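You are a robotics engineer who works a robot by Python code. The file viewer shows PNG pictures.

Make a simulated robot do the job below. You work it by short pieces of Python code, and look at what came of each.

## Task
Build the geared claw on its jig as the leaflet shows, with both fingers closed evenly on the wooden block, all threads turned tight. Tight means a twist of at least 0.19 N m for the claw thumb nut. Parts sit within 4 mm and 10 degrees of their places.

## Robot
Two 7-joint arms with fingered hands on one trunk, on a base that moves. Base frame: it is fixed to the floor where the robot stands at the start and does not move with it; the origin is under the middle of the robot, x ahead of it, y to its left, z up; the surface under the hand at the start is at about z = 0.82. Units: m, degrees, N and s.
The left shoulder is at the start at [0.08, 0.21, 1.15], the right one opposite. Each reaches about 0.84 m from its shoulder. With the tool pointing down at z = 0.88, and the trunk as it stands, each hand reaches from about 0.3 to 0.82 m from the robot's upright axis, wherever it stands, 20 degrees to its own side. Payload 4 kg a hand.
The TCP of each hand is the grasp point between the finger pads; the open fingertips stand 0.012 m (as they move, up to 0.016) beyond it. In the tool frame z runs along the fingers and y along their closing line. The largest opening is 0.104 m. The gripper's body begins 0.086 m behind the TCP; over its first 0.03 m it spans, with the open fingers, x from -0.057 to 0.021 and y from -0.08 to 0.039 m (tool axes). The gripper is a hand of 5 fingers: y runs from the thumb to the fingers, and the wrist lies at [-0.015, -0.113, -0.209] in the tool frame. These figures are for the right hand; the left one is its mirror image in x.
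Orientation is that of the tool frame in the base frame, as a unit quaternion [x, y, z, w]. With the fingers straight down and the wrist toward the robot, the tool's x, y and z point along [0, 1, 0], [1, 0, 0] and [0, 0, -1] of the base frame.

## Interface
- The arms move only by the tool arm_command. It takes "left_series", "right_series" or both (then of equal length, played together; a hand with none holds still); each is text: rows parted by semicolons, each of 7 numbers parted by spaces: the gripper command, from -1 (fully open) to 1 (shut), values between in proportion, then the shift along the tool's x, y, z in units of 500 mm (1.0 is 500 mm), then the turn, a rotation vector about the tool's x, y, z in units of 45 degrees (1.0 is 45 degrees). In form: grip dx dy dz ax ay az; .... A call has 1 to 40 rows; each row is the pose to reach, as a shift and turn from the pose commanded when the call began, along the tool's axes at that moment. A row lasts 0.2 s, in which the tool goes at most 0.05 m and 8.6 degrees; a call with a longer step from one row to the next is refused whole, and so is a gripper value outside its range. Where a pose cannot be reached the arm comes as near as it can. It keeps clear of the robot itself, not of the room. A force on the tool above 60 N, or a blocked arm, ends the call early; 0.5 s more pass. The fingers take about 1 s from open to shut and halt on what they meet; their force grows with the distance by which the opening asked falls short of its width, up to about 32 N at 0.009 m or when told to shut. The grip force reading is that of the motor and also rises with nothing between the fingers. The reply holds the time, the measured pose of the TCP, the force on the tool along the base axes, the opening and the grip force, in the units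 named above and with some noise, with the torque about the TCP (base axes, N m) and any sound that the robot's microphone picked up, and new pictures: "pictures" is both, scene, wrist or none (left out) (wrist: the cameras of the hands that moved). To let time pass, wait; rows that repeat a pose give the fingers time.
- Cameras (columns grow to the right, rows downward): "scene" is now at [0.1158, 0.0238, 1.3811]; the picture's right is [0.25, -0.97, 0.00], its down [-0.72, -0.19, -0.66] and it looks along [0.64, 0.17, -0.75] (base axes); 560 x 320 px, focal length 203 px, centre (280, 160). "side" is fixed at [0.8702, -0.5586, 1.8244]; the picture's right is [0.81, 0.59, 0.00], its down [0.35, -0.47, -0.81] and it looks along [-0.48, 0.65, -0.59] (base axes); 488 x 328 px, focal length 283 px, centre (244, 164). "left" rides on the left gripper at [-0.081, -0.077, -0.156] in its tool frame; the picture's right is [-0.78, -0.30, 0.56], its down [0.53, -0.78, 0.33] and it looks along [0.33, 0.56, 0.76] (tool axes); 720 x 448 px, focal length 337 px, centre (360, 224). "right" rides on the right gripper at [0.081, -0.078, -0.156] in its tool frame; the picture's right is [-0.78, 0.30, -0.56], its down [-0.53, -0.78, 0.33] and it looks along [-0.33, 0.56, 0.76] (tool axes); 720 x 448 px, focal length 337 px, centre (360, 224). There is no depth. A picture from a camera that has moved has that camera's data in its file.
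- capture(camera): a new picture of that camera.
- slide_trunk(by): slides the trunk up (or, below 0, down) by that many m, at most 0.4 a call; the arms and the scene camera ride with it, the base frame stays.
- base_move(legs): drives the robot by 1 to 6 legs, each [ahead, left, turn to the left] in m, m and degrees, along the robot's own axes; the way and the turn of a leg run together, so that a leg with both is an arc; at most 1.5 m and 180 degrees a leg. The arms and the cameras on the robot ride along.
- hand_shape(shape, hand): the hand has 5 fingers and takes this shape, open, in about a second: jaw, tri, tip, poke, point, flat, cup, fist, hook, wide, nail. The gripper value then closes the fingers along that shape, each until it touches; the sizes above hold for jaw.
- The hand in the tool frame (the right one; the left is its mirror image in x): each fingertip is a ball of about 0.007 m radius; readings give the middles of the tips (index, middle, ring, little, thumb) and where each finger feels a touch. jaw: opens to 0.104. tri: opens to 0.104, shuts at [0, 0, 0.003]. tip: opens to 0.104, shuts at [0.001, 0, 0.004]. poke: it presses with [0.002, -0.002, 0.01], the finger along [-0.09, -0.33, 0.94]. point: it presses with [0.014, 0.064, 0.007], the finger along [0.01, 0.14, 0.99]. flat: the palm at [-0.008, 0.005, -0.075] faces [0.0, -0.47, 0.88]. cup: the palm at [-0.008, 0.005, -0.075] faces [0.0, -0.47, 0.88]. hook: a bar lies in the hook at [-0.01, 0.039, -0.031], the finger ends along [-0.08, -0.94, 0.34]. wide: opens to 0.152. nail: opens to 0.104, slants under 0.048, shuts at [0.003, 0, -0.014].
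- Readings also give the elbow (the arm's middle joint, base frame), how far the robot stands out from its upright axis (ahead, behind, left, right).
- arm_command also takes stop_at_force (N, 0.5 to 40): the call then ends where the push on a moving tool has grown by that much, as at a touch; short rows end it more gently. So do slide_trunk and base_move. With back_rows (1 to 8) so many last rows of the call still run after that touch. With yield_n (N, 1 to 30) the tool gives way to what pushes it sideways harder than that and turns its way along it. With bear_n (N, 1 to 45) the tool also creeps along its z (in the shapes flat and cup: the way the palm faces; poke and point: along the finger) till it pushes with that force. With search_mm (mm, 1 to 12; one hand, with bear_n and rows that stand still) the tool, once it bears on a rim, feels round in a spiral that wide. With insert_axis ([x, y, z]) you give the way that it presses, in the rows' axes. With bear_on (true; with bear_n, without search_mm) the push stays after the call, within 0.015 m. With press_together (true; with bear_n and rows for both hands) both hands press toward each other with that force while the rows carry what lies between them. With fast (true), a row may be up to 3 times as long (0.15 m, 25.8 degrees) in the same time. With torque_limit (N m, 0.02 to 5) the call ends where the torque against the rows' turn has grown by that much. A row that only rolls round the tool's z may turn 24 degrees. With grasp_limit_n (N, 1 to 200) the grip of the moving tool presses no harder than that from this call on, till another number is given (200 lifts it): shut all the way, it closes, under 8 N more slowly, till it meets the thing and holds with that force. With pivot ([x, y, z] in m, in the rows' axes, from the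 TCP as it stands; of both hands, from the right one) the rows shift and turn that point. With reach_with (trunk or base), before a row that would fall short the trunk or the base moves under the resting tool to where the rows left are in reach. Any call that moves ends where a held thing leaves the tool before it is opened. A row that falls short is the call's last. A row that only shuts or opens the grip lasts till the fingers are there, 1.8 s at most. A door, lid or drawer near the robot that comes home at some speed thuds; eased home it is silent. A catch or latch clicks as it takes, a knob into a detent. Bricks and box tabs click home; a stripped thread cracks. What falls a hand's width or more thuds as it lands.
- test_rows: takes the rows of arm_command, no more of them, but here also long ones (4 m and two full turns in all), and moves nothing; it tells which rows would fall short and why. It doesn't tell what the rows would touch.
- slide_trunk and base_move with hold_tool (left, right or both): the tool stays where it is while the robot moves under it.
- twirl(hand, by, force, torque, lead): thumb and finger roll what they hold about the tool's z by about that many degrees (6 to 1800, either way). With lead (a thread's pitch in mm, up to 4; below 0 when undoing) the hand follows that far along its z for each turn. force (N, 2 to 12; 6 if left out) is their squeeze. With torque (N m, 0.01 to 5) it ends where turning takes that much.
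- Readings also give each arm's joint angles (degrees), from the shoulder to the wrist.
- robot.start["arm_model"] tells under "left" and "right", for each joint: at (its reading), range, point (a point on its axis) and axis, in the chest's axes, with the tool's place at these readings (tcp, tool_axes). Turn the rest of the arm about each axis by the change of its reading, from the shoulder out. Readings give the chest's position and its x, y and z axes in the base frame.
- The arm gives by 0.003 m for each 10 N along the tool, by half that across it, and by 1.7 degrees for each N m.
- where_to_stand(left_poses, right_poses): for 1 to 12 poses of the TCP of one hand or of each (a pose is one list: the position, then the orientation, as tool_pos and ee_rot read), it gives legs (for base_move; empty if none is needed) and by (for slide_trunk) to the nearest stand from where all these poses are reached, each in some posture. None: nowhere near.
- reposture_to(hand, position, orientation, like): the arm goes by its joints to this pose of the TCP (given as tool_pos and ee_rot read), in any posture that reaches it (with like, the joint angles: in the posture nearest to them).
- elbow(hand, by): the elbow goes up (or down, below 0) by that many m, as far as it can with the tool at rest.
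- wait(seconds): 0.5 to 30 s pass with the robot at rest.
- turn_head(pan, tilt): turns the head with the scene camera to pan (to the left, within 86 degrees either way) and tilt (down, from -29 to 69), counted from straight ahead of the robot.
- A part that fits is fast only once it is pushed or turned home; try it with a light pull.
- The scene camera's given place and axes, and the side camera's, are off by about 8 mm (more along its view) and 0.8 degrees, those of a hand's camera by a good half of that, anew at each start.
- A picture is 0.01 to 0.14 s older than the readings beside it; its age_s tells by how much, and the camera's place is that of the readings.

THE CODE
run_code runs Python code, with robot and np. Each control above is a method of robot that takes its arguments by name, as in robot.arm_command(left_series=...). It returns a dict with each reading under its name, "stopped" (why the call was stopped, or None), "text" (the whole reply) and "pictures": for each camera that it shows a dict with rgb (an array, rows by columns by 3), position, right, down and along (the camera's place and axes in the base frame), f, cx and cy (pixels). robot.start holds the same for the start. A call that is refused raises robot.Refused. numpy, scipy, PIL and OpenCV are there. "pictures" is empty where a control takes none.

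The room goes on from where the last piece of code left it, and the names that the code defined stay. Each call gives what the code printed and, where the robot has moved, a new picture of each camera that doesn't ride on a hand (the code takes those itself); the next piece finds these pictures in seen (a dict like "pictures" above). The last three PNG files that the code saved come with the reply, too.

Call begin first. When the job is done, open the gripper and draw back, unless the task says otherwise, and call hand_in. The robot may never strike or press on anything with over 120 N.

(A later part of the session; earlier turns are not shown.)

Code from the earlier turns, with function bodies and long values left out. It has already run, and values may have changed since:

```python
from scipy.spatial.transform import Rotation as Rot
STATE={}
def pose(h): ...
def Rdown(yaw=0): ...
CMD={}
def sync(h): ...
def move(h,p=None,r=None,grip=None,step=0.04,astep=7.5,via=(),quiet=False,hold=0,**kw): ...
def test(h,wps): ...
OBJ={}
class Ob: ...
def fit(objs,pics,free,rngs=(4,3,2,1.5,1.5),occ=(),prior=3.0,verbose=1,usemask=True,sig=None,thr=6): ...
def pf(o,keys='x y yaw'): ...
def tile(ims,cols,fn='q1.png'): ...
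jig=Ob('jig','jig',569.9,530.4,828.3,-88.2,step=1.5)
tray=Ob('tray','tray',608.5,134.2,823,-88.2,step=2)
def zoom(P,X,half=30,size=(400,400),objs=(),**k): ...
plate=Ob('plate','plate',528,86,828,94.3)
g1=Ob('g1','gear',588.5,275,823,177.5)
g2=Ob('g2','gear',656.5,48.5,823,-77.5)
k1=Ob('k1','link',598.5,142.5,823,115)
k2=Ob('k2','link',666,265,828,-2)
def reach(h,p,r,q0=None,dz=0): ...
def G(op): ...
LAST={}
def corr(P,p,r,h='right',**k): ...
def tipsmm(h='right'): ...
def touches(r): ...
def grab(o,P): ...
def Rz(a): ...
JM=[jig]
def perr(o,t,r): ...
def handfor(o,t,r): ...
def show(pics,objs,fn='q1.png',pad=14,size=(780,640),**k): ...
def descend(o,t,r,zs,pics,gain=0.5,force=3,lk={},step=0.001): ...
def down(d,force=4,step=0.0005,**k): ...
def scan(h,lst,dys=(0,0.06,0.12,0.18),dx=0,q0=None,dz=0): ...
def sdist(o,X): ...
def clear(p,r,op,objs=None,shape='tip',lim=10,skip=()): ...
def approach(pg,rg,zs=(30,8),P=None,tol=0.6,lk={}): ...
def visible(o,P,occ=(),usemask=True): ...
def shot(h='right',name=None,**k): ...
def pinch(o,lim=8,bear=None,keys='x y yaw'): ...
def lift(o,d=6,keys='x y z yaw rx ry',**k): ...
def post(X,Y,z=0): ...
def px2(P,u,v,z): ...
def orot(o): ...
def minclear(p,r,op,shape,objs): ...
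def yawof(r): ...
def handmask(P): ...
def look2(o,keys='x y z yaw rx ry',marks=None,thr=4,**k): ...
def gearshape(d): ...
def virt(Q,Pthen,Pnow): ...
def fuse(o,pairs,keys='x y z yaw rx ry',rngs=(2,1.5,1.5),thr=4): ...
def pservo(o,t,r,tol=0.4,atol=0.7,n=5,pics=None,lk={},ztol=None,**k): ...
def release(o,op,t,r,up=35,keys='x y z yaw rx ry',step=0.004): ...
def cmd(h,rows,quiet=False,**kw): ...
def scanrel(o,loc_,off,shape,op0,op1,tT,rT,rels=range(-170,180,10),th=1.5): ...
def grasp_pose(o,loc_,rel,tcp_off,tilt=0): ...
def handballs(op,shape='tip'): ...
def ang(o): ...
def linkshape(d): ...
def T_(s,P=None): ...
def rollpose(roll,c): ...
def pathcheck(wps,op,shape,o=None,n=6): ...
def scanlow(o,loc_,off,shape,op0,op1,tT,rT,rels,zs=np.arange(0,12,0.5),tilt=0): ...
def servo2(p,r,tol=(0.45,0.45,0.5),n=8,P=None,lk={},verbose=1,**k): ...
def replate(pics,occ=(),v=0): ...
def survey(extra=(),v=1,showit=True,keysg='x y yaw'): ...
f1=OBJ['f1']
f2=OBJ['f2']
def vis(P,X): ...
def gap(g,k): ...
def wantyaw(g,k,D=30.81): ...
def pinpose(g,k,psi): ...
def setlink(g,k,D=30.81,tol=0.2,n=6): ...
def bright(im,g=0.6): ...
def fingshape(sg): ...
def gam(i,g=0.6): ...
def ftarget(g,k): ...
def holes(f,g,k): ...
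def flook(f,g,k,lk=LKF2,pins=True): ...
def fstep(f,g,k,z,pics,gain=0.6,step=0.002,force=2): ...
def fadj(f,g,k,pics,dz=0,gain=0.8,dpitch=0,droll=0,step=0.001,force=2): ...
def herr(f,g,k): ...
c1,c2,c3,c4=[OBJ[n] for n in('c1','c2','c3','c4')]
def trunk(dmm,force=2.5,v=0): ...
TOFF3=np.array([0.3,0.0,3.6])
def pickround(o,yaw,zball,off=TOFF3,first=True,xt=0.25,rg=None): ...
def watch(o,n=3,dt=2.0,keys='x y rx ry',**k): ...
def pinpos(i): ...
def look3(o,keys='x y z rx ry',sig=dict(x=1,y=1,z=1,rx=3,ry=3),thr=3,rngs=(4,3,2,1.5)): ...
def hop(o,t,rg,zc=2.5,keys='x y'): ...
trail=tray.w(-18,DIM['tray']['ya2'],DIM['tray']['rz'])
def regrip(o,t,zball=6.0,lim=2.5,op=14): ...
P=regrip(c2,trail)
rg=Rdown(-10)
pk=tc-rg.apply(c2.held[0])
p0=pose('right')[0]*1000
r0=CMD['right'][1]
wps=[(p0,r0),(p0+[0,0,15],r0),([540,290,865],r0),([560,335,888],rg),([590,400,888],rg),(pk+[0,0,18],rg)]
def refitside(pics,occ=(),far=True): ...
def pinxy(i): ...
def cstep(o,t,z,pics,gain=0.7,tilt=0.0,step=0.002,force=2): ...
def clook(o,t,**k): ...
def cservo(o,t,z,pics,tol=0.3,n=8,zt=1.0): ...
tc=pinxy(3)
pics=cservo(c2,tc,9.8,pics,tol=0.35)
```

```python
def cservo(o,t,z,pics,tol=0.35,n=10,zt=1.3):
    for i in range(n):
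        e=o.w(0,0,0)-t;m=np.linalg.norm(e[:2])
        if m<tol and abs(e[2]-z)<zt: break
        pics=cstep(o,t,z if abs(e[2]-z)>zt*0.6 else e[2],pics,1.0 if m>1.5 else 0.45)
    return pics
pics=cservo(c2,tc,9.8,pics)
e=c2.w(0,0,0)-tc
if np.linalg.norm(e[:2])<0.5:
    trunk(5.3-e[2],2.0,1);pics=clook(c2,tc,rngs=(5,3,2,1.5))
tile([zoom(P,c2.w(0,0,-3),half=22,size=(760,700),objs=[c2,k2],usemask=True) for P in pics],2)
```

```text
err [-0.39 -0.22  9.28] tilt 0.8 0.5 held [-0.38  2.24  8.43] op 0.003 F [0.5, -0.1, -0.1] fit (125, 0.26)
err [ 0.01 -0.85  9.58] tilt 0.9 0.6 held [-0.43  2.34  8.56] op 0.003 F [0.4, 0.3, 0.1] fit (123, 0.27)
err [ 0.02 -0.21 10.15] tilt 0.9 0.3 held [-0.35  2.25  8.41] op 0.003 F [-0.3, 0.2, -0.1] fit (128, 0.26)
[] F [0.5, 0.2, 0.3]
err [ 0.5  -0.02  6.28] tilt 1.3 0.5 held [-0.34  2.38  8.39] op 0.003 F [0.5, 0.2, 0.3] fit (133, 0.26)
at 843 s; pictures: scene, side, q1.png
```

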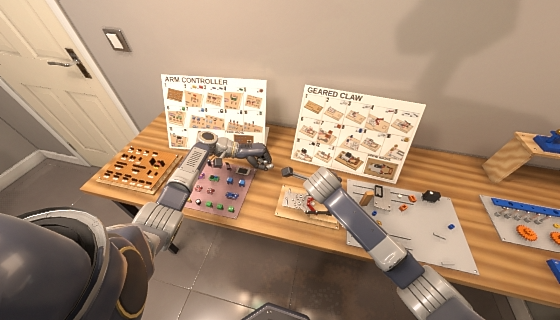

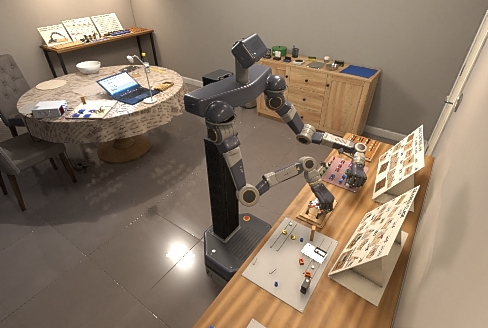

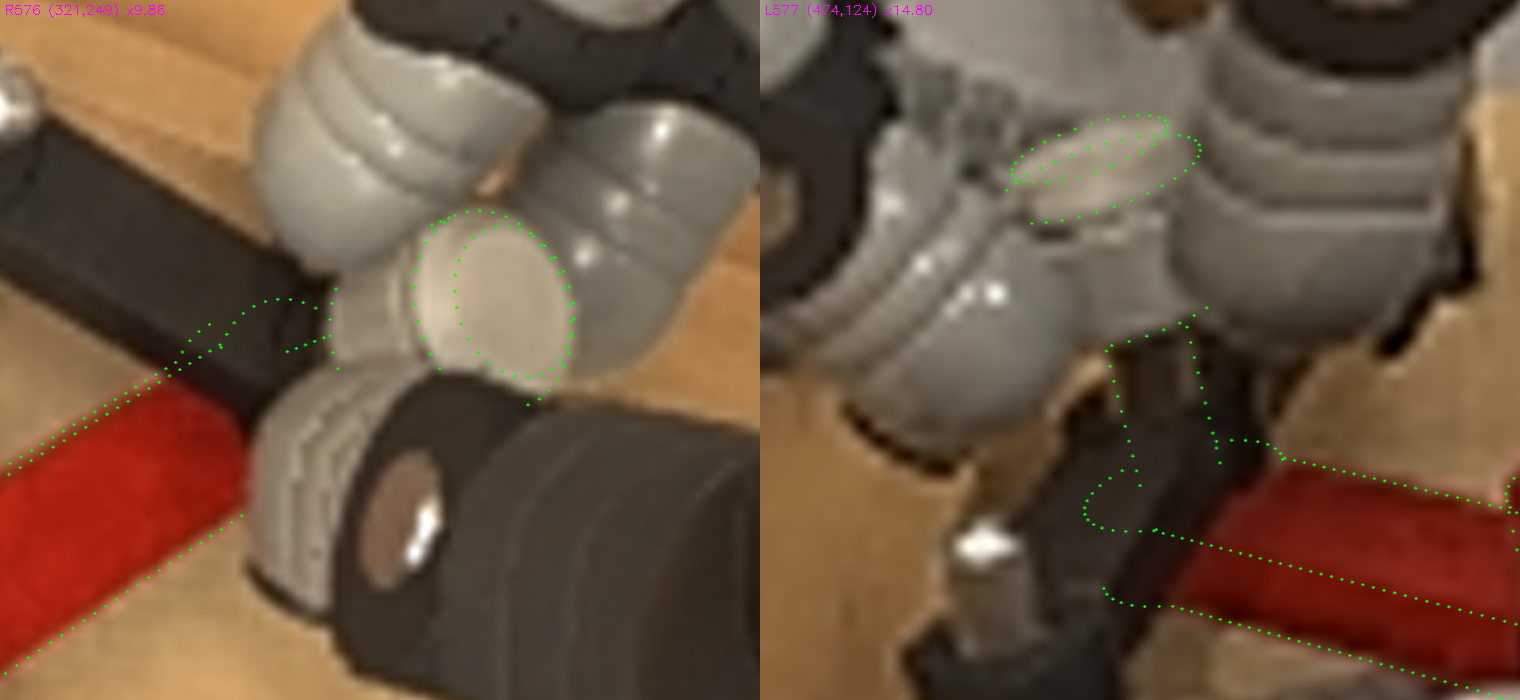

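```python
for i in range(3):
    h0=c2.held[0].copy()
    r=trunk(-1.6,2.5,1);pics=clook(c2,tc)
    w=robot.wait(seconds=0.6);print(w['right_mean force'] if 'right_mean force' in w else w['right_force'],touches(w))
    if r.get('stopped') or abs(c2.held[0][2]-h0[2])>0.7: break
tile([zoom(P,c2.w(0,0,-3),half=22,size=(760,700),objs=[c2,k2],usemask=True) for P in pics],2)
```

```text
[] F [-1.0, 0.6, 0.0]
err [0.28 0.03 4.26] tilt 1.5 0.4 held [-0.2   2.12  8.4 ] op 0.003 F [-1.0, 0.6, 0.0] fit (123, 0.24)
[0.25, 0.27, -0.33] ['right_touch: [[0.0053, 0.0053, 0.0038], [-0.0042, 0.0068, 0.0046], -, -, [0.0012, -0.0033, 0.0034]]']
[] F [-0.3, 0.9, 0.0]
err [0.4  0.15 2.24] tilt 1.4 0.0 held [-0.21  2.15  8.36] op 0.003 F [-0.3, 0.9, 0.0] fit (131, 0.23)
[-0.61, 0.39, 0.5] ['right_touch: [[0.0053, 0.0051, 0.0034], [-0.0055, 0.0061, 0.0039], -, -, [0.0014, -0.004, 0.0039]]']
[] F [0.3, -0.6, 0.7]
err [0.63 0.36 1.14] tilt 1.1 -0.1 held [-0.32  2.21  8.48] op 0.0028 F [0.3, -0.6, 0.7] fit (122, 0.22)
[0.31, 0.2, 1.51] ['right_touch: [[0.0059, 0.0046, 0.0065], [-0.0059, 0.0061, 0.0051], -, -, [0.0026, -0.0039, 0.0026]]']
at 846 s; pictures: scene, side, q1.png
```

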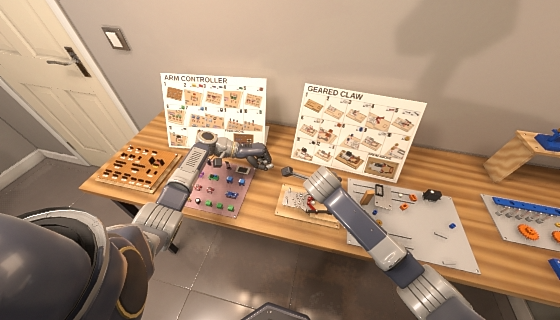

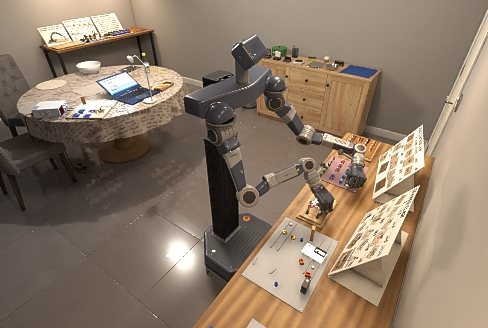

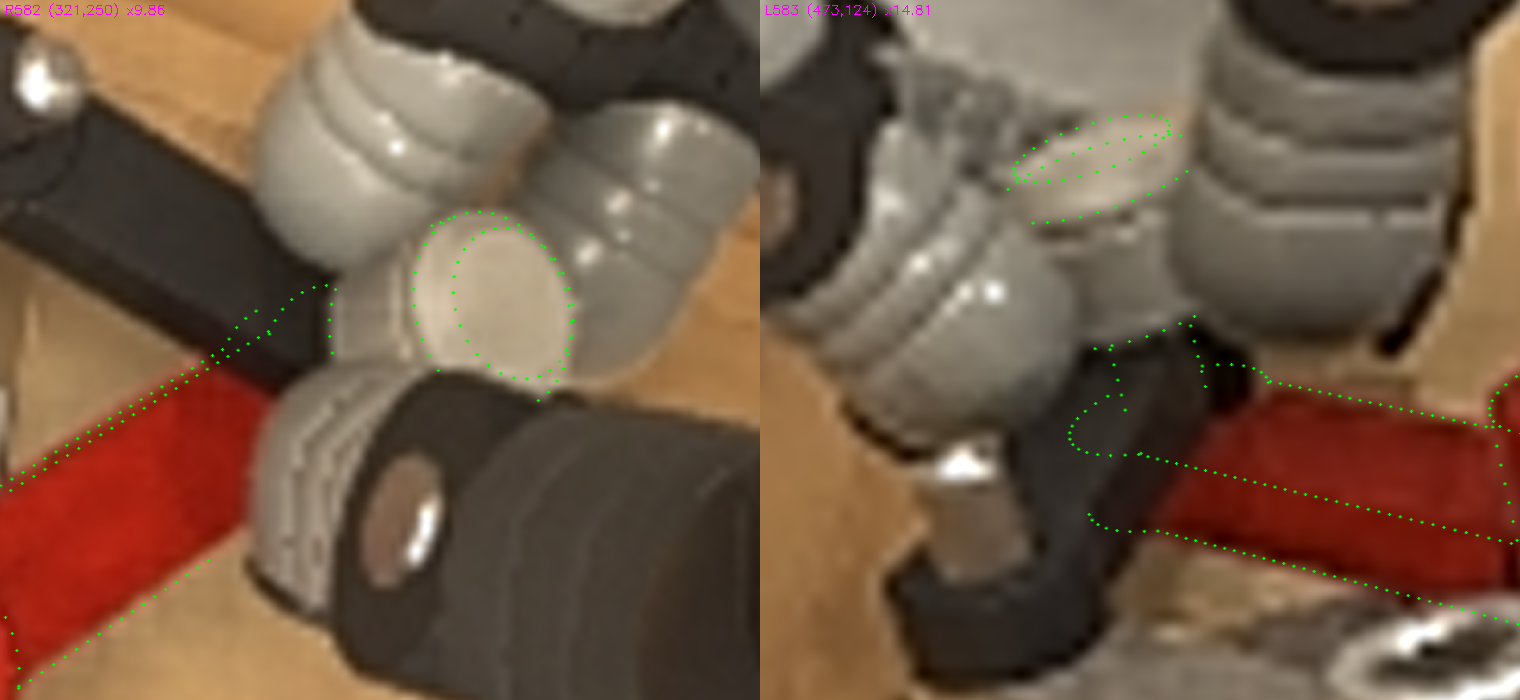

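```python
move('right',grip=G(14),hold=2,quiet=True)
r=robot.wait(seconds=0.5);print([l for l in r['text'].split('\n') if 'trunk' in l])
tt=float([l for l in r['text'].split('\n') if 'trunk travel' in l][0].split('[')[1].split(',')[0]);print(tt)
def trunkhome():
    r=robot.wait(seconds=0.5);tt=float([l for l in r['text'].split('\n') if 'trunk travel' in l][0].split('[')[1].split(',')[0])
    d=(0.616+tt)*1000
    if abs(d)>2: trunk(d,None)
    return d
print(trunkhome())
move('right',CMD['right'][0]+[0,0,0.02],step=0.006,hold=1)
def meas(o,keys='x y z',occ=(),sig=dict(x=1,y=1,z=1,rx=3,ry=3)):
    P=shot(occ=[o],verbose=0,marks=[q for q in JM if q is not o]+[tray]);Q=shot('left',occ=[o],verbose=0,marks=[q for q in JM if q is not o])
    fit([o],[P,Q],pf(o,keys),rngs=(4,3,2,1.5),occ=[q for q in JM if q is not o],thr=3,sig=sig);return [P,Q]
c2.v.update(x=tc[0],y=tc[1],z=tc[2]+0.5,rx=0,ry=0)
pics=meas(c2,'x y z rx ry');print(c2.w(0,0,0)-tc)
tile([zoom(P,c2.w(0,0,0),half=22,size=(760,700),objs=[c2,f1],usemask=True) for P in pics],2)
```

```text
['trunk travel left (down, up): [-0.601, 0.239]']
-0.601
15.000000000000014
R t=851 p=[0.6067 0.4249 0.8986] yaw=-10.0 z=[ 0.028 -0.018 -0.999] F=[0.2, -0.5, 0.1] T=[0.02, -0.01, 0.0] op=0.0122 gf=0.1
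n=193 med=0.21 | c2.x=608.66(0.15) c2.y=424.31(0.19) c2.z=854.03(0.17) c2.rx=-0.19(1.20) c2.ry=0.40(1.10)
[-0.0402  0.5136  0.4283]
at 851 s; pictures: scene, side, q1.png
```

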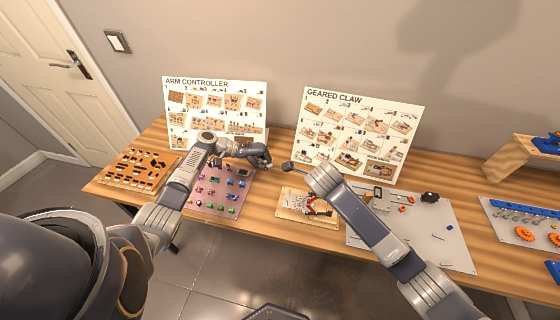

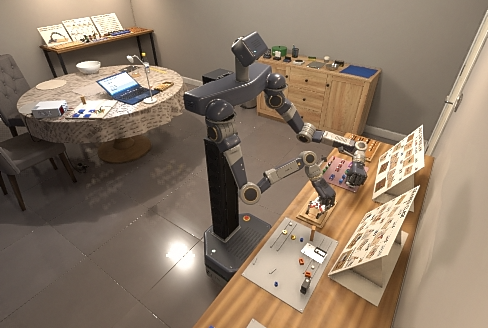

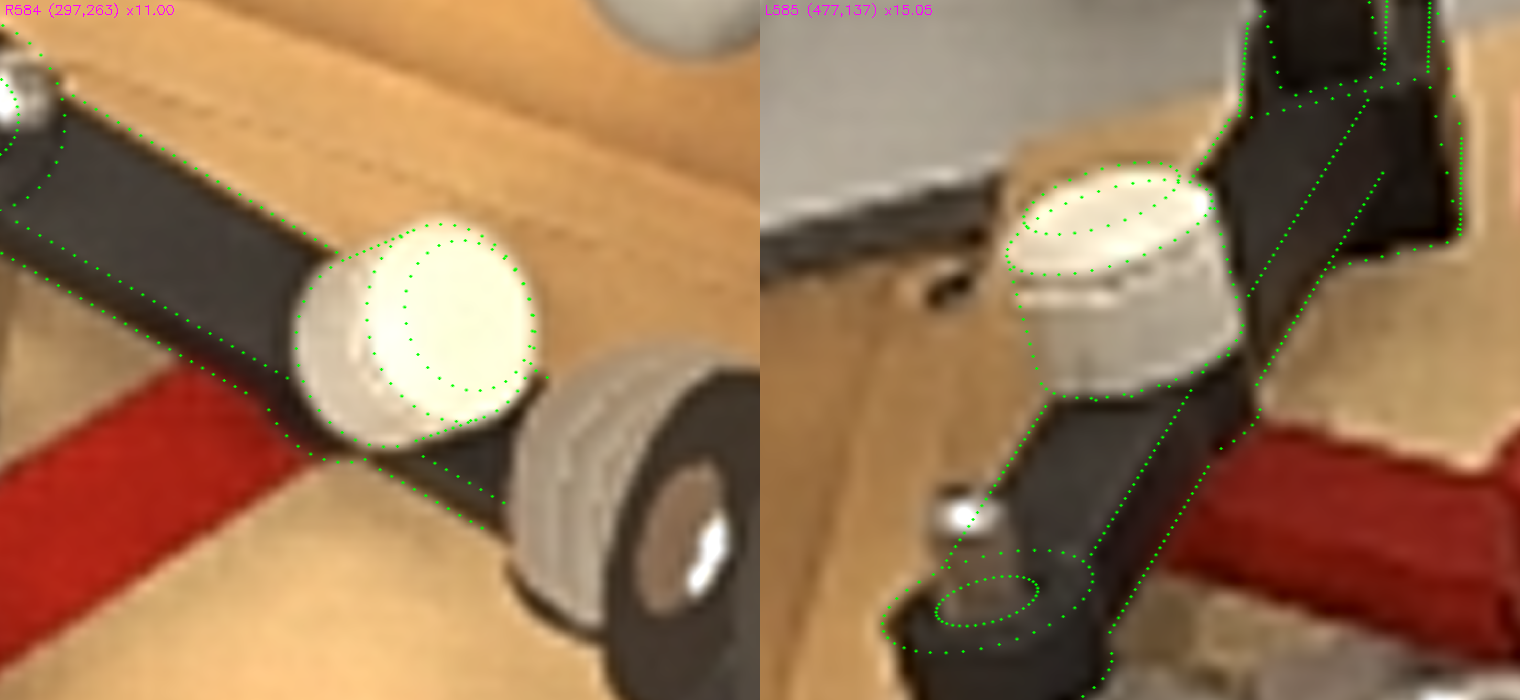

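```python
TRI=np.array([-0.4,2.0,3.6])
def pulltest(o,rg,f,k,zball=7.5,up=2.5,lim=2.5,op=14,off=TRI):
    pg=o.w(0,0,zball)-rg.apply(off)
    move('right',(pg+[0,0,18])/1000,rg,grip=G(op),step=0.01,hold=1,quiet=True)
    lk=dict(occ=[o],marks=[q for q in JM if q is not o]+[tray])
    P=servo2(pg+[0,0,9],rg,tol=(0.6,0.6,1.5),lk=lk,step=0.004)
    d=pg[2]-P['vp'][2]*1000;trunk(d,None,1)
    r=move('right',grip=1,hold=2,grasp_limit_n=lim);print(touches(r))
    z0=o.v['z']
    trunk(up,None,1);w=robot.wait(seconds=0.8);print('mean F',w.get('right_mean force'),touches(w))
    P=shot(verbose=0,occ=[o,f,k],marks=[jig,tray,plate]);Q=shot('left',verbose=0,occ=[o,f,k],marks=[jig,tray,plate])
    sv=[dict(q.v) for q in(o,f,k)]
    o.v['z']+=up/2
    fit([o],[P,Q],pf(o,'x y z'),rngs=(4,3,2,1.5),occ=[f],thr=3)
    fit([f],[P,Q],pf(f,'x y z yaw rx ry'),rngs=(3,2,1.5),occ=[o]+[q for q in JM if q not in(f,o)],thr=3)
    fit([k],[P,Q],pf(k,'z rx ry'),rngs=(3,2,1.5),occ=[o]+[q for q in JM if q not in(k,o)],thr=3)
    print('cap up %.2f finger at pin up %.2f arm end up %.2f'%(o.v['z']-z0,f.w(30.78 if k in(k1,k2) else 0,0,0)[2]-sv[1]['z'],k.w(40,0,0)[2]-sv[2]['z']))
    ims=[zoom(X,o.w(0,0,-3),half=25,size=(760,700),objs=[o,f,k],usemask=True) for X in (P,Q)]
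    for q,s in zip((o,f,k),sv): q.v.update(s)
    trunk(-up,None,1);move('right',grip=G(op),hold=2,quiet=True);trunk(-d,None)
    move('right',CMD['right'][0]+[0,0,0.015],step=0.006,hold=1,quiet=True)
    tile(ims,2)
c2.v.update(rx=0,ry=0)
pulltest(c2,Rdown(-10),f1,k2)
```

```text
servo2 2 err [-0.19 -0.33 -0.74] [ 0.05 -0.12 -0.02] F [-0.3, -0.1, 1.1]
[] F [0.7, -0.2, -0.5]
R t=856 p=[0.6066 0.4248 0.8649] yaw=-10.1 z=[ 0.002  0.001 -1.   ] F=[-0.6, -0.1, 1.1] T=[0.02, 0.02, -0.02] op=0.0002 gf=2.4
['right_touch: [[0.0048, 0.0053, 0.0041], [-0.0044, 0.0057, 0.0039], -, -, [0.0, -0.0037, 0.0028]]']
[] F [-0.4, 0.0, 0.6]
mean F [0.2, -0.03, -0.09] ['right_touch: [[0.005, 0.005, 0.0038], [-0.0045, 0.006, 0.0034], -, -, [-0.0005, -0.0032, 0.0034]]']
n=93 med=0.24 | c2.x=609.26(0.19) c2.y=424.54(0.21) c2.z=856.97(0.24)
n=306 med=0.18 | f1.x=614.02(0.14) f1.y=454.41(0.18) f1.z=848.00(0.20) f1.yaw=-100.28(0.33) f1.rx=-0.08(0.54) f1.ry=0.55(1.14)
n=354 med=0.30 | k2.z=841.81(0.08) k2.rx=-0.76(0.32) k2.ry=0.87(0.28)
cap up 2.94 finger at pin up 0.01 arm end up -0.09
[] F [-0.6, 0.2, 0.3]
at 862 s; pictures: scene, side, q1.png
```

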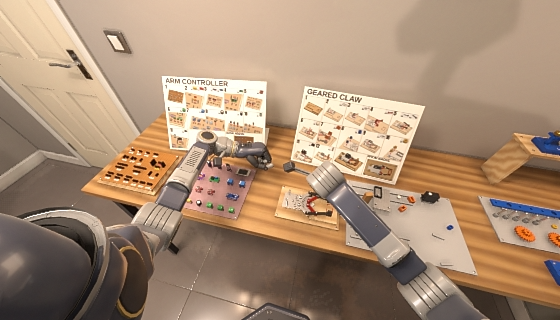

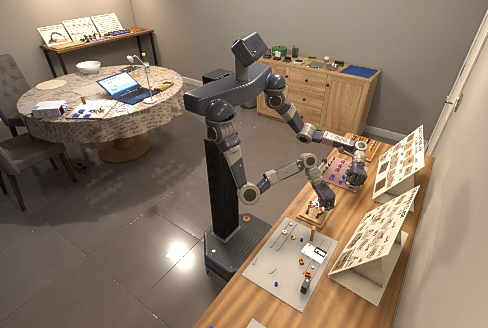

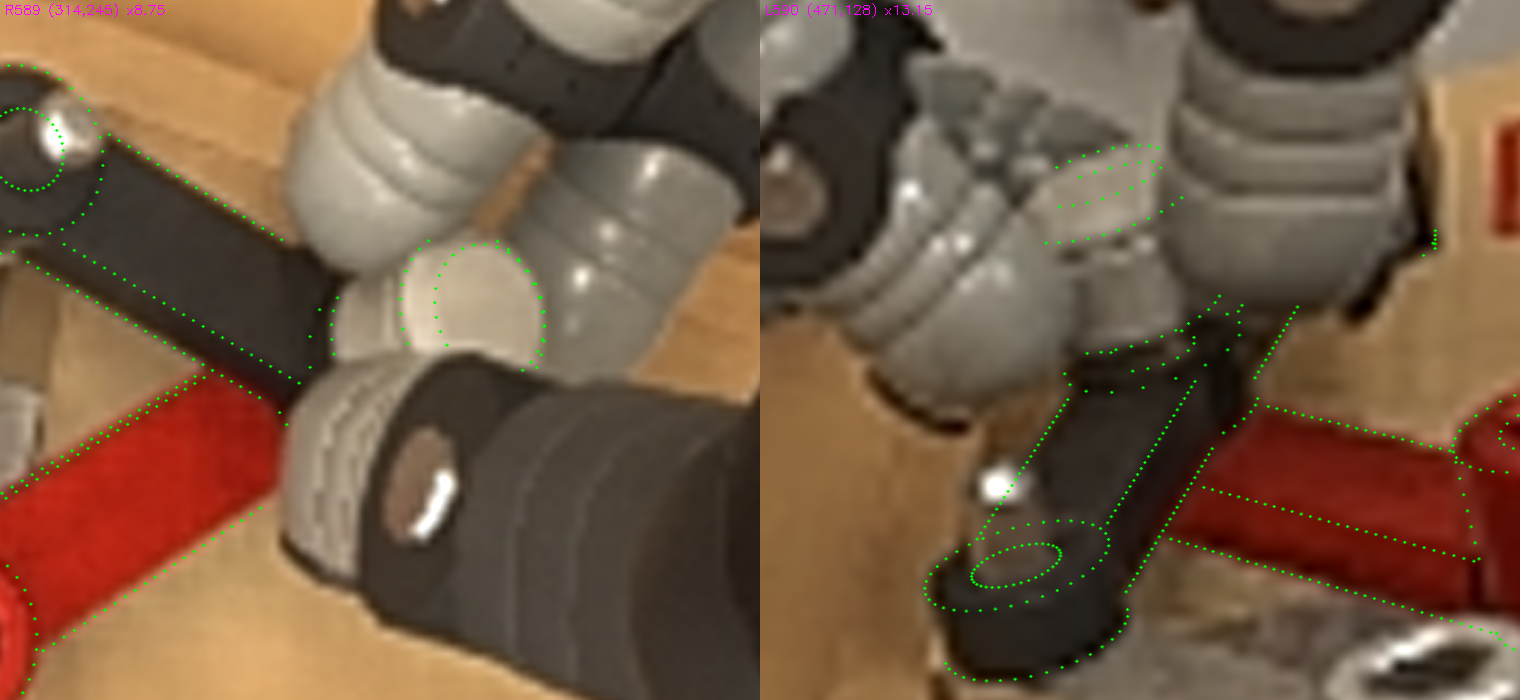

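```python
def shape(s,h='right'):
    r=robot.hand_shape(shape=s,hand=h);STATE.update({k:v for k,v in r.items() if k.startswith(('left','right'))});return r
move('right',CMD['right'][0]+[0,0,0.02],step=0.01,quiet=True)
r=shape('poke');print(r['right_fingertips'],r['right_opening'])
fd=np.array([-0.09,-0.33,0.94]);fd/=np.linalg.norm(fd)
ax=np.cross(fd,[0,0,1]);RP=Rot.from_rotvec(ax/np.linalg.norm(ax)*np.arccos(fd[2]))
print(RP.apply(fd))
POKE=np.array([2,-2,10.])
rg=Rdown(-10)*RP;X=c2.w(0,0,10.6)
move('right',(X+[0,0,15]-rg.apply(POKE))/1000,rg,grip=-1,step=0.01,hold=2)
print(STATE['right_fingertips'])
P=shot(verbose=1,marks=JM+[tray],occ=[c2]);Q=shot('left',marks=JM,verbose=0)
tile([zoom(X_,X+[0,0,12],half=45,size=(760,700),objs=[c2]) for X_ in (P,Q)],2)
```

```text
[[0.0018, -0.0006, 0.0031], [-0.0091, -0.004, -0.0418], [-0.0251, -0.007, -0.0516], [-0.0385, -0.0089, -0.0559], [0.0149, -0.0002, -0.0371]] 0.0
[0. 0. 1.]
R t=865 p=[0.6062 0.4185 0.8899] yaw=-11.0 z=[ 0.345  0.03  -0.938] F=[-0.5, 0.1, 0.3] T=[0.02, 0.02, -0.06] op=0.0000 gf=0.1
[[0.003, 0.0008, 0.0032], [-0.0086, -0.0044, -0.047], [-0.0248, -0.0065, -0.0545], [-0.0377, -0.0085, -0.0608], [0.0062, -0.0032, -0.0411]]
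loc R591: edges 2384 (0.33) pts 881 (0.16) tool=[605.95 419.74 889.85] sd=[0.03 0.02 0.06] | -meas [-0.3  1.2 -0. ] [-0.05 -0.01  0.06] | -cmd [-0.8 -1.9  0.3] [-0.12 -0.29 -0.01]
at 865 s; pictures: scene, side, q1.png
```

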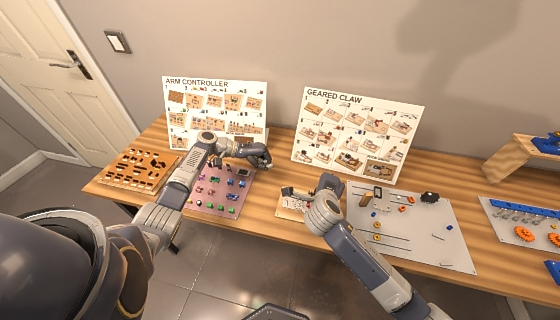

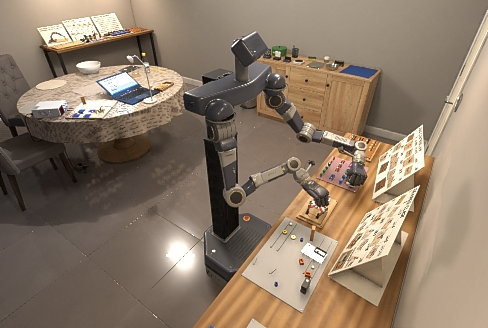

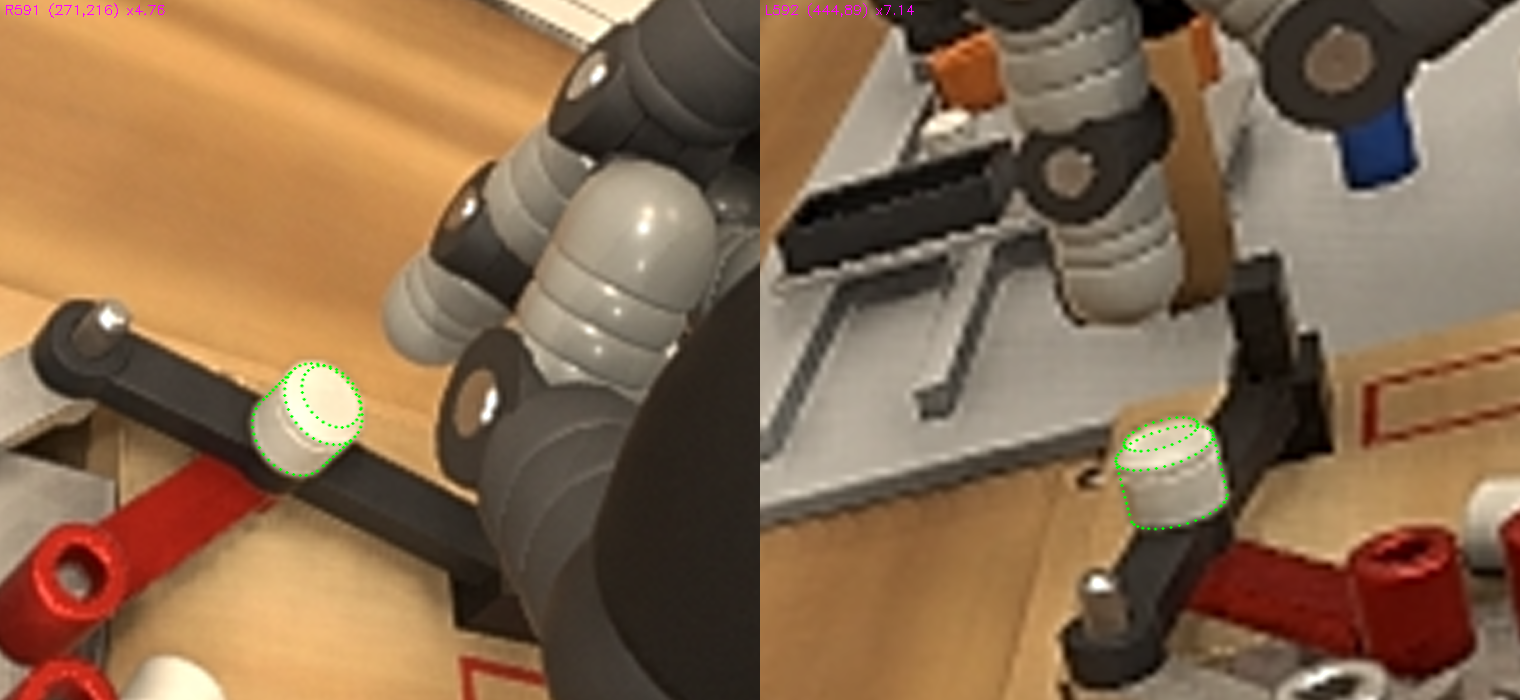

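```python
def press(X,yaw,forces=(4,9),lk=None,occ=(),hold=4):
    rg=Rdown(yaw)*RP;pg=np.array(X)-rg.apply(POKE)
    lk=lk or dict(occ=list(occ),marks=[q for q in JM if q not in occ]+[tray])
    P=servo2(pg+[0,0,3],rg,tol=(0.7,0.7,1),lk=lk,step=0.004)
    move('right',CMD['right'][0]-[0,0,0.006],step=0.001,stop_at_force=1.5,quiet=True)
    outp=[]
    for F in forces:
        r=move('right',hold=hold,bear_n=F,quiet=True);sync('right')
        P=shot(verbose=0,**lk);Q=shot('left',verbose=0,marks=[jig,tray],occ=[q for q in JM if q is not jig]+list(occ))
        print('F',F,'->',r['right_force'],r.get('right_mean force'),'tip',np.round(P['vp']*1000+P['vr'].apply(POKE)-X,2),touches(r),[l for l in r['text'].split('\n') if any(w in l for w in('sound','click','hear','stop','bear','push'))])
        outp.append((P,Q))
    return outp
o=press(X,-10,occ=[c2])
tile([zoom(X_,X,half=30,size=(700,500),objs=[c2,f1]) for pr in o for X_ in pr],2)
```

```text
servo2 3 err [-0.21 -0.14  0.46] [-0.15 -0.19 -0.04] F [-0.6, -0.3, 0.1]
R t=869 p=[0.6093 0.4213 0.8724] yaw=-10.9 z=[ 0.345  0.03  -0.938] F=[-1.0, 0.5, 0.4] T=[-0.02, 0.04, 0.02] op=0.0000 gf=0.0 STOP: stopped in row 6 (right hand): the force on the tool changed by as much as was asked; the commanded pose now lies on the row's line, as far along as the tool got
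F 4 -> [-1.1, 0.4, 3.6] [0.12, -0.19, 2.64] tip [ 0.55  0.66 -2.39] ['right_touch: [[0.0014, -0.0002, 0.0077], -, -, -, -]'] []
  >> heard: snap
F 9 -> [-0.1, -0.5, 11.0] [-0.23, 0.18, 7.64] tip [ 1.56  0.46 -3.3 ] ['right_touch: [[0.0023, -0.0004, 0.0068], -, -, -, -]', 'heard: snap'] ['heard: snap']
at 872 s; pictures: scene, side, q1.png
```

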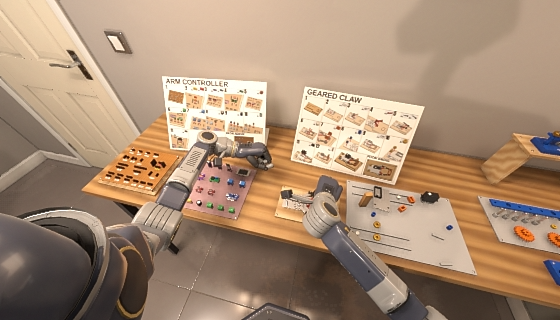

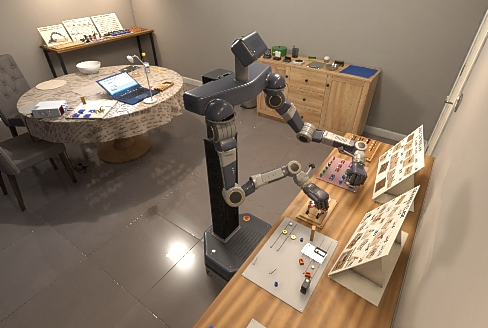

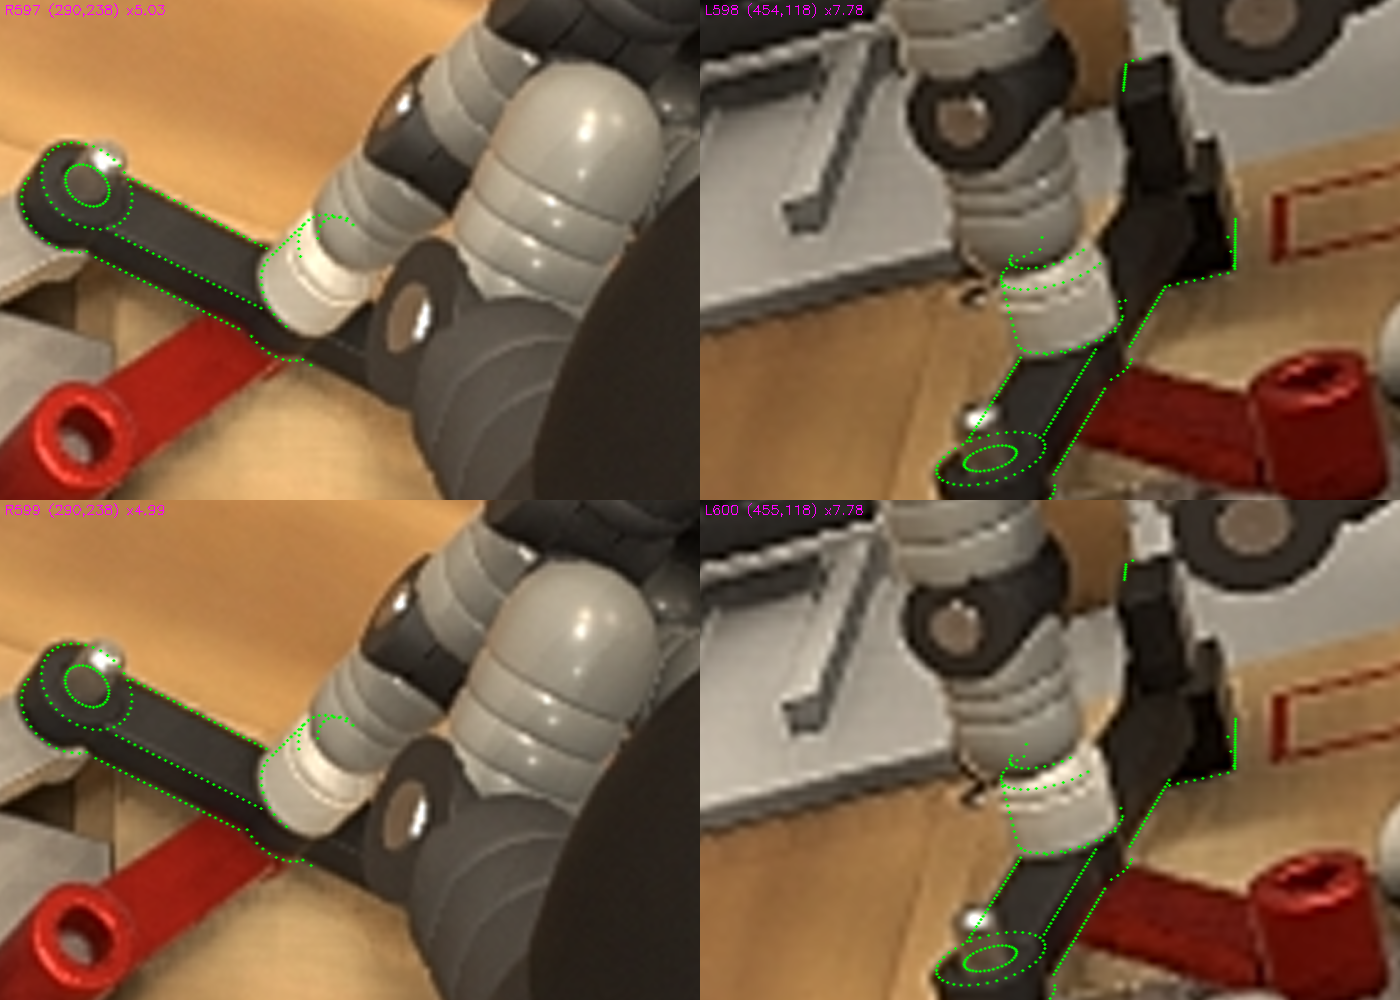

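```python
move('right',CMD['right'][0]+[0,0,0.008],step=0.003,quiet=True)
move('right',CMD['right'][0]+[0,0,0.035],step=0.01,quiet=True)
shape('tri');move('right',None,Rdown(-10),grip=G(14),hold=3,quiet=True)
pics=meas(c2,'x y z');refitside(pics,[c2])
pulltest(c2,Rdown(-10),f1,k2,up=2)
```

```text
n=194 med=0.25 | c2.x=608.55(0.09) c2.y=424.64(0.15) c2.z=854.29(0.16)
servo2 1 err [ 0.03  0.28 -0.54] [ 0.26  0.15 -0.11] F [1.1, 0.4, -0.7]
[] F [0.1, -1.1, 0.3]
R t=881 p=[0.6068 0.4263 0.8654] yaw=-10.1 z=[-0.004  0.005 -1.   ] F=[-0.2, -0.5, 0.6] T=[-0.01, 0.0, -0.01] op=0.0018 gf=2.6
['right_touch: [[0.0036, 0.0045, 0.0047], [-0.0051, 0.0068, 0.0042], -, -, [0.0, -0.005, 0.0029]]']
[] F [-0.1, -0.2, -0.4]
mean F [-0.07, -0.4, -0.21] ['right_touch: [[0.0046, 0.0045, 0.0048], [-0.0051, 0.0056, 0.0042], -, -, [-0.0004, -0.0048, 0.0028]]']
n=91 med=0.26 | c2.x=607.76(0.20) c2.y=424.75(0.22) c2.z=856.41(0.25)
n=186 med=0.30 | f1.x=614.57(0.21) f1.y=454.11(0.27) f1.z=849.66(0.37) f1.yaw=-102.12(0.72) f1.rx=-2.88(1.46) f1.ry=-3.39(1.80)
n=358 med=0.26 | k2.z=843.80(0.08) k2.rx=-1.13(0.32) k2.ry=-0.81(0.28)
cap up 2.13 finger at pin up 2.70 arm end up 2.91
[] F [0.5, -0.2, 0.6]
at 887 s; pictures: scene, side, q1.png
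```

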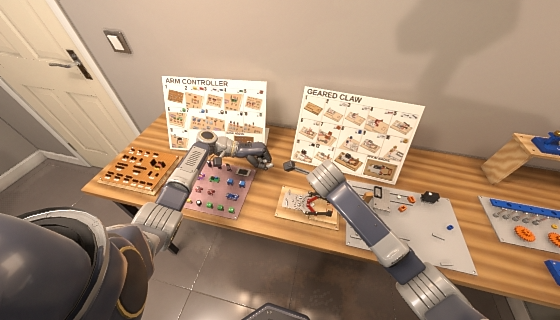

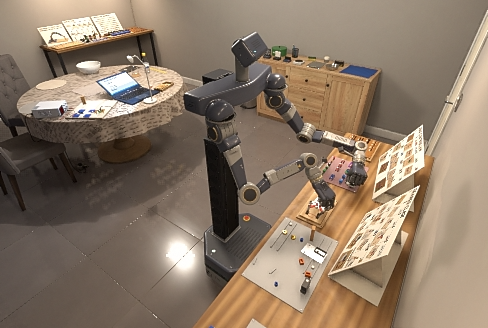

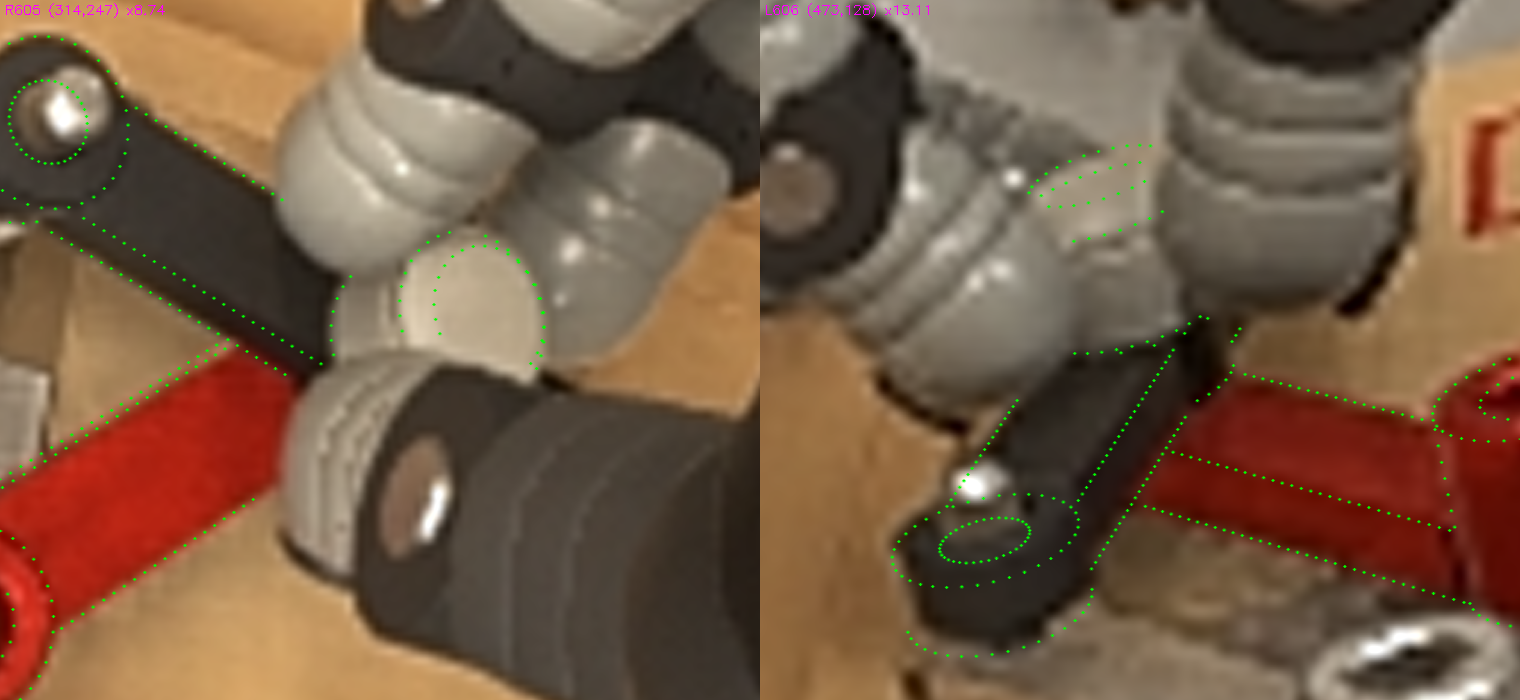

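```python
move('right',[0.60,0.385,0.91],Rdown(20),step=0.02,hold=1,quiet=True)
JM.append(c2) if c2 not in JM else None
def fullsurvey(showit=True,extra=()):
    pics=survey(extra=extra,showit=False,v=0)
    zs=[]
    for o in [q for q in JM if q not in(jig,plate)]:
        sv=dict(o.v);keys='x y z' if o.typ in('cap','spacer','nut') else 'x y z yaw rx ry'
        fit([o],pics,pf(o,keys),occ=[q for q in JM if q is not o]+list(extra),thr=3,verbose=0,rngs=(3,2,1.5))
        zs.append('%s z%.1f(%.1f,%.1f)'%(o.name,o.v['z'],o.v['rx'],o.v['ry']))
        if o in(g1,g2,k1,k2): o.v.update(z=sv['z'],rx=0,ry=0)
    print('plate yaw %.2f'%plate.v['yaw'],' '.join(zs))
    if showit: show(pics,[q for q in JM if q is not jig],pad=0,usemask=True)
    return pics
pics=fullsurvey(extra=[c3])
for c in(c1,c4):
    for y in(-88,92):
        rg=Rdown(y);pg=c.w(0,0,9.6)-rg.apply(TOFF3)
        print(c.name,y,minclear(pg,rg,20,'tip',[o for o in OBJ.values() if o is not tray and o is not c]),reach('right',pg/1000,rg))
```

```text
angles g1 -40.61 k1 -40.96 | g2 42.33 k2 42.21
pin gaps near 30.99 far 30.77
plate yaw -88.54 g1 z841.9(0.0,-0.3) g2 z841.9(0.3,0.3) k1 z842.0(-0.3,0.0) k2 z841.9(-0.2,-0.5) f1 z848.1(-0.3,-0.6) f2 z848.3(-0.1,0.1) c2 z854.4(0.0,0.0)
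c1 -88 (np.float64(14.2), 'n2:index') 31
c1 92 (np.float64(18.7), 'n2:thumb') 41
c4 -88 (np.float64(-0.3), 'd2:index') 30
c4 92 (np.float64(2.7), 'd2:thumb') -1
at 888 s; pictures: scene, side, q1.png
```

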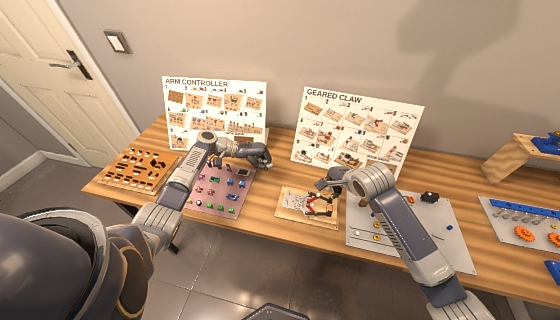

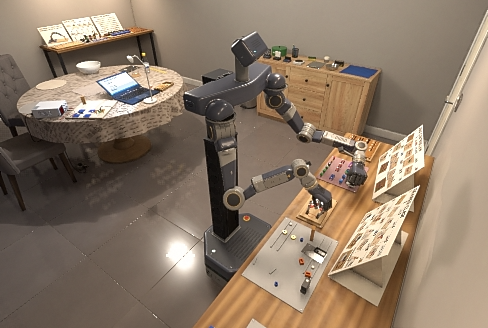

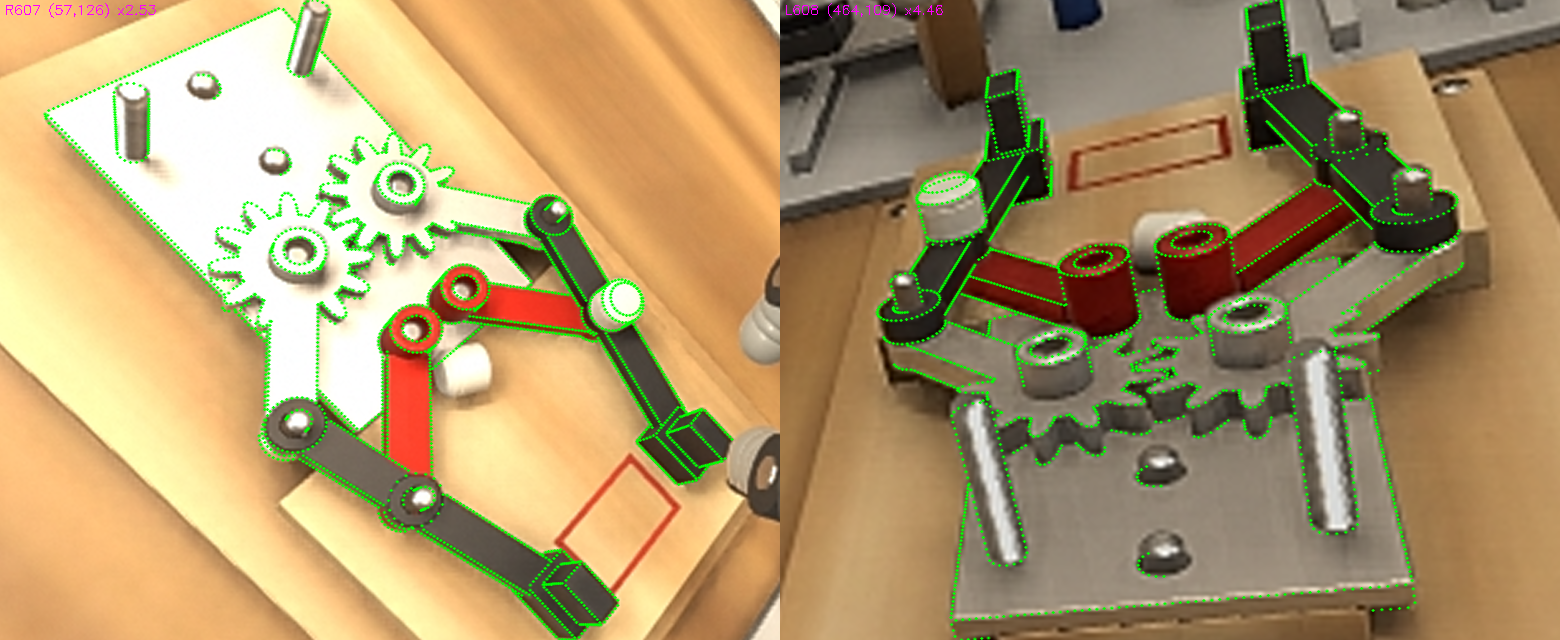

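```python
move('right',[0.54,0.32,0.92],Rdown(0),step=0.03,quiet=True)
shape('tip')
rg=Rdown(-88);pg=c1.w(0,0,9.6)-rg.apply(TOFF3)
print(test('right',[((pg+[0,0,50])/1000,rg),(pg/1000,rg)]))
move('right',(pg+[0,0,45])/1000,rg,grip=G(19),step=0.03,quiet=True,hold=1)
def lowpinch(o,yaw,off,first=True,lim=2,xt=0.35):
    P,dz=pickround(o,yaw,9.7,off=off,first=first,xt=xt)
    r=move('right',hold=3,bear_n=2,quiet=True);print(touches(r))
    P=shot(occ=[o],verbose=0);print('before pinch',np.round(P['vr'].inv().apply(o.w(0,0,0)-P['vp']*1000),2))
    P=pinch(o,lim,bear=2,keys='x y');sync('right')
    move('right',CMD['right'][0]+[0,0,0.003],step=0.003,hold=1,quiet=True)
    P=watch(o,1,0.5);print(touches(robot.wait(seconds=0.5)))
    return P
P=lowpinch(c1,-88,np.array([0.0,0,3.6]))
tile([zoom(P,c1.w(0,0,4),half=30,size=(700,700),objs=[c1,tray])],1)
```

```text
every row is in reach
right fingertips at the last pose, as now bent (base frame): [[0.518, 0.223, 0.831], [0.506, 0.285, 0.879], [0.49, 0.288, 0.89], [0.479, 0.288, 0.896], [0.513, 0.34, 0.831]]
servo2 4 err [0.11 0.5  0.29] [-0.04  0.08  0.41] F [0.6, 0.6, -1.3]
n=97 med=0.27 | c1.x=515.88(0.11) c1.y=281.48(0.13)
[] F [-0.1, -0.4, 0.5]
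at (tool axes) [-0.2   0.47 -0.48] []
['right_touch: [[0.0027, 0.0153, 0.0117], -, -, -, [0.0044, -0.0187, 0.0119]]']
before pinch [-0.36 -0.33 12.84]
R t=905 p=[0.5157 0.2806 0.8383] yaw=-87.7 z=[ 0.002  0.002 -1.   ] F=[0.7, 0.6, 2.1] T=[0.0, -0.01, 0.0] op=0.0087 gf=2.2
[[0.4, 12.5, 3.6], [-9.4, -2.8, -50.1], [-0.1, -11.3, 3.3]] ['right_touch: [[0.002, 0.0106, 0.0067], -, -, -, [0.0008, -0.0061, 0.0049]]']
loc R622: edges 2494 (0.23) pts 0 (0.00) tool=[515.66 281.33 838.44] sd=[0.02 0.03 0.06] | -meas [-0.   0.7  0.1] [-0.06  0.08  0.04] | -cmd [-0.   0.7  0.1] [-0.06  0.08  0.04]
n=59 med=0.27 | c1.x=515.26(0.14) c1.y=279.23(0.17)
in hand [-0.49  2.1  13.14] x-axis angle 2.33 tilt [ 0.04 -0.06]
0.0071 1.9 in hand [-0.27  2.14 13.14] x-axis angle 2.33 tilt [-1.28 -0.35]
['right_touch: [[0.0, 0.007, 0.0039], -, -, -, [-0.0004, -0.0049, 0.0029]]']
at 906 s; pictures: scene, side, q1.png
```

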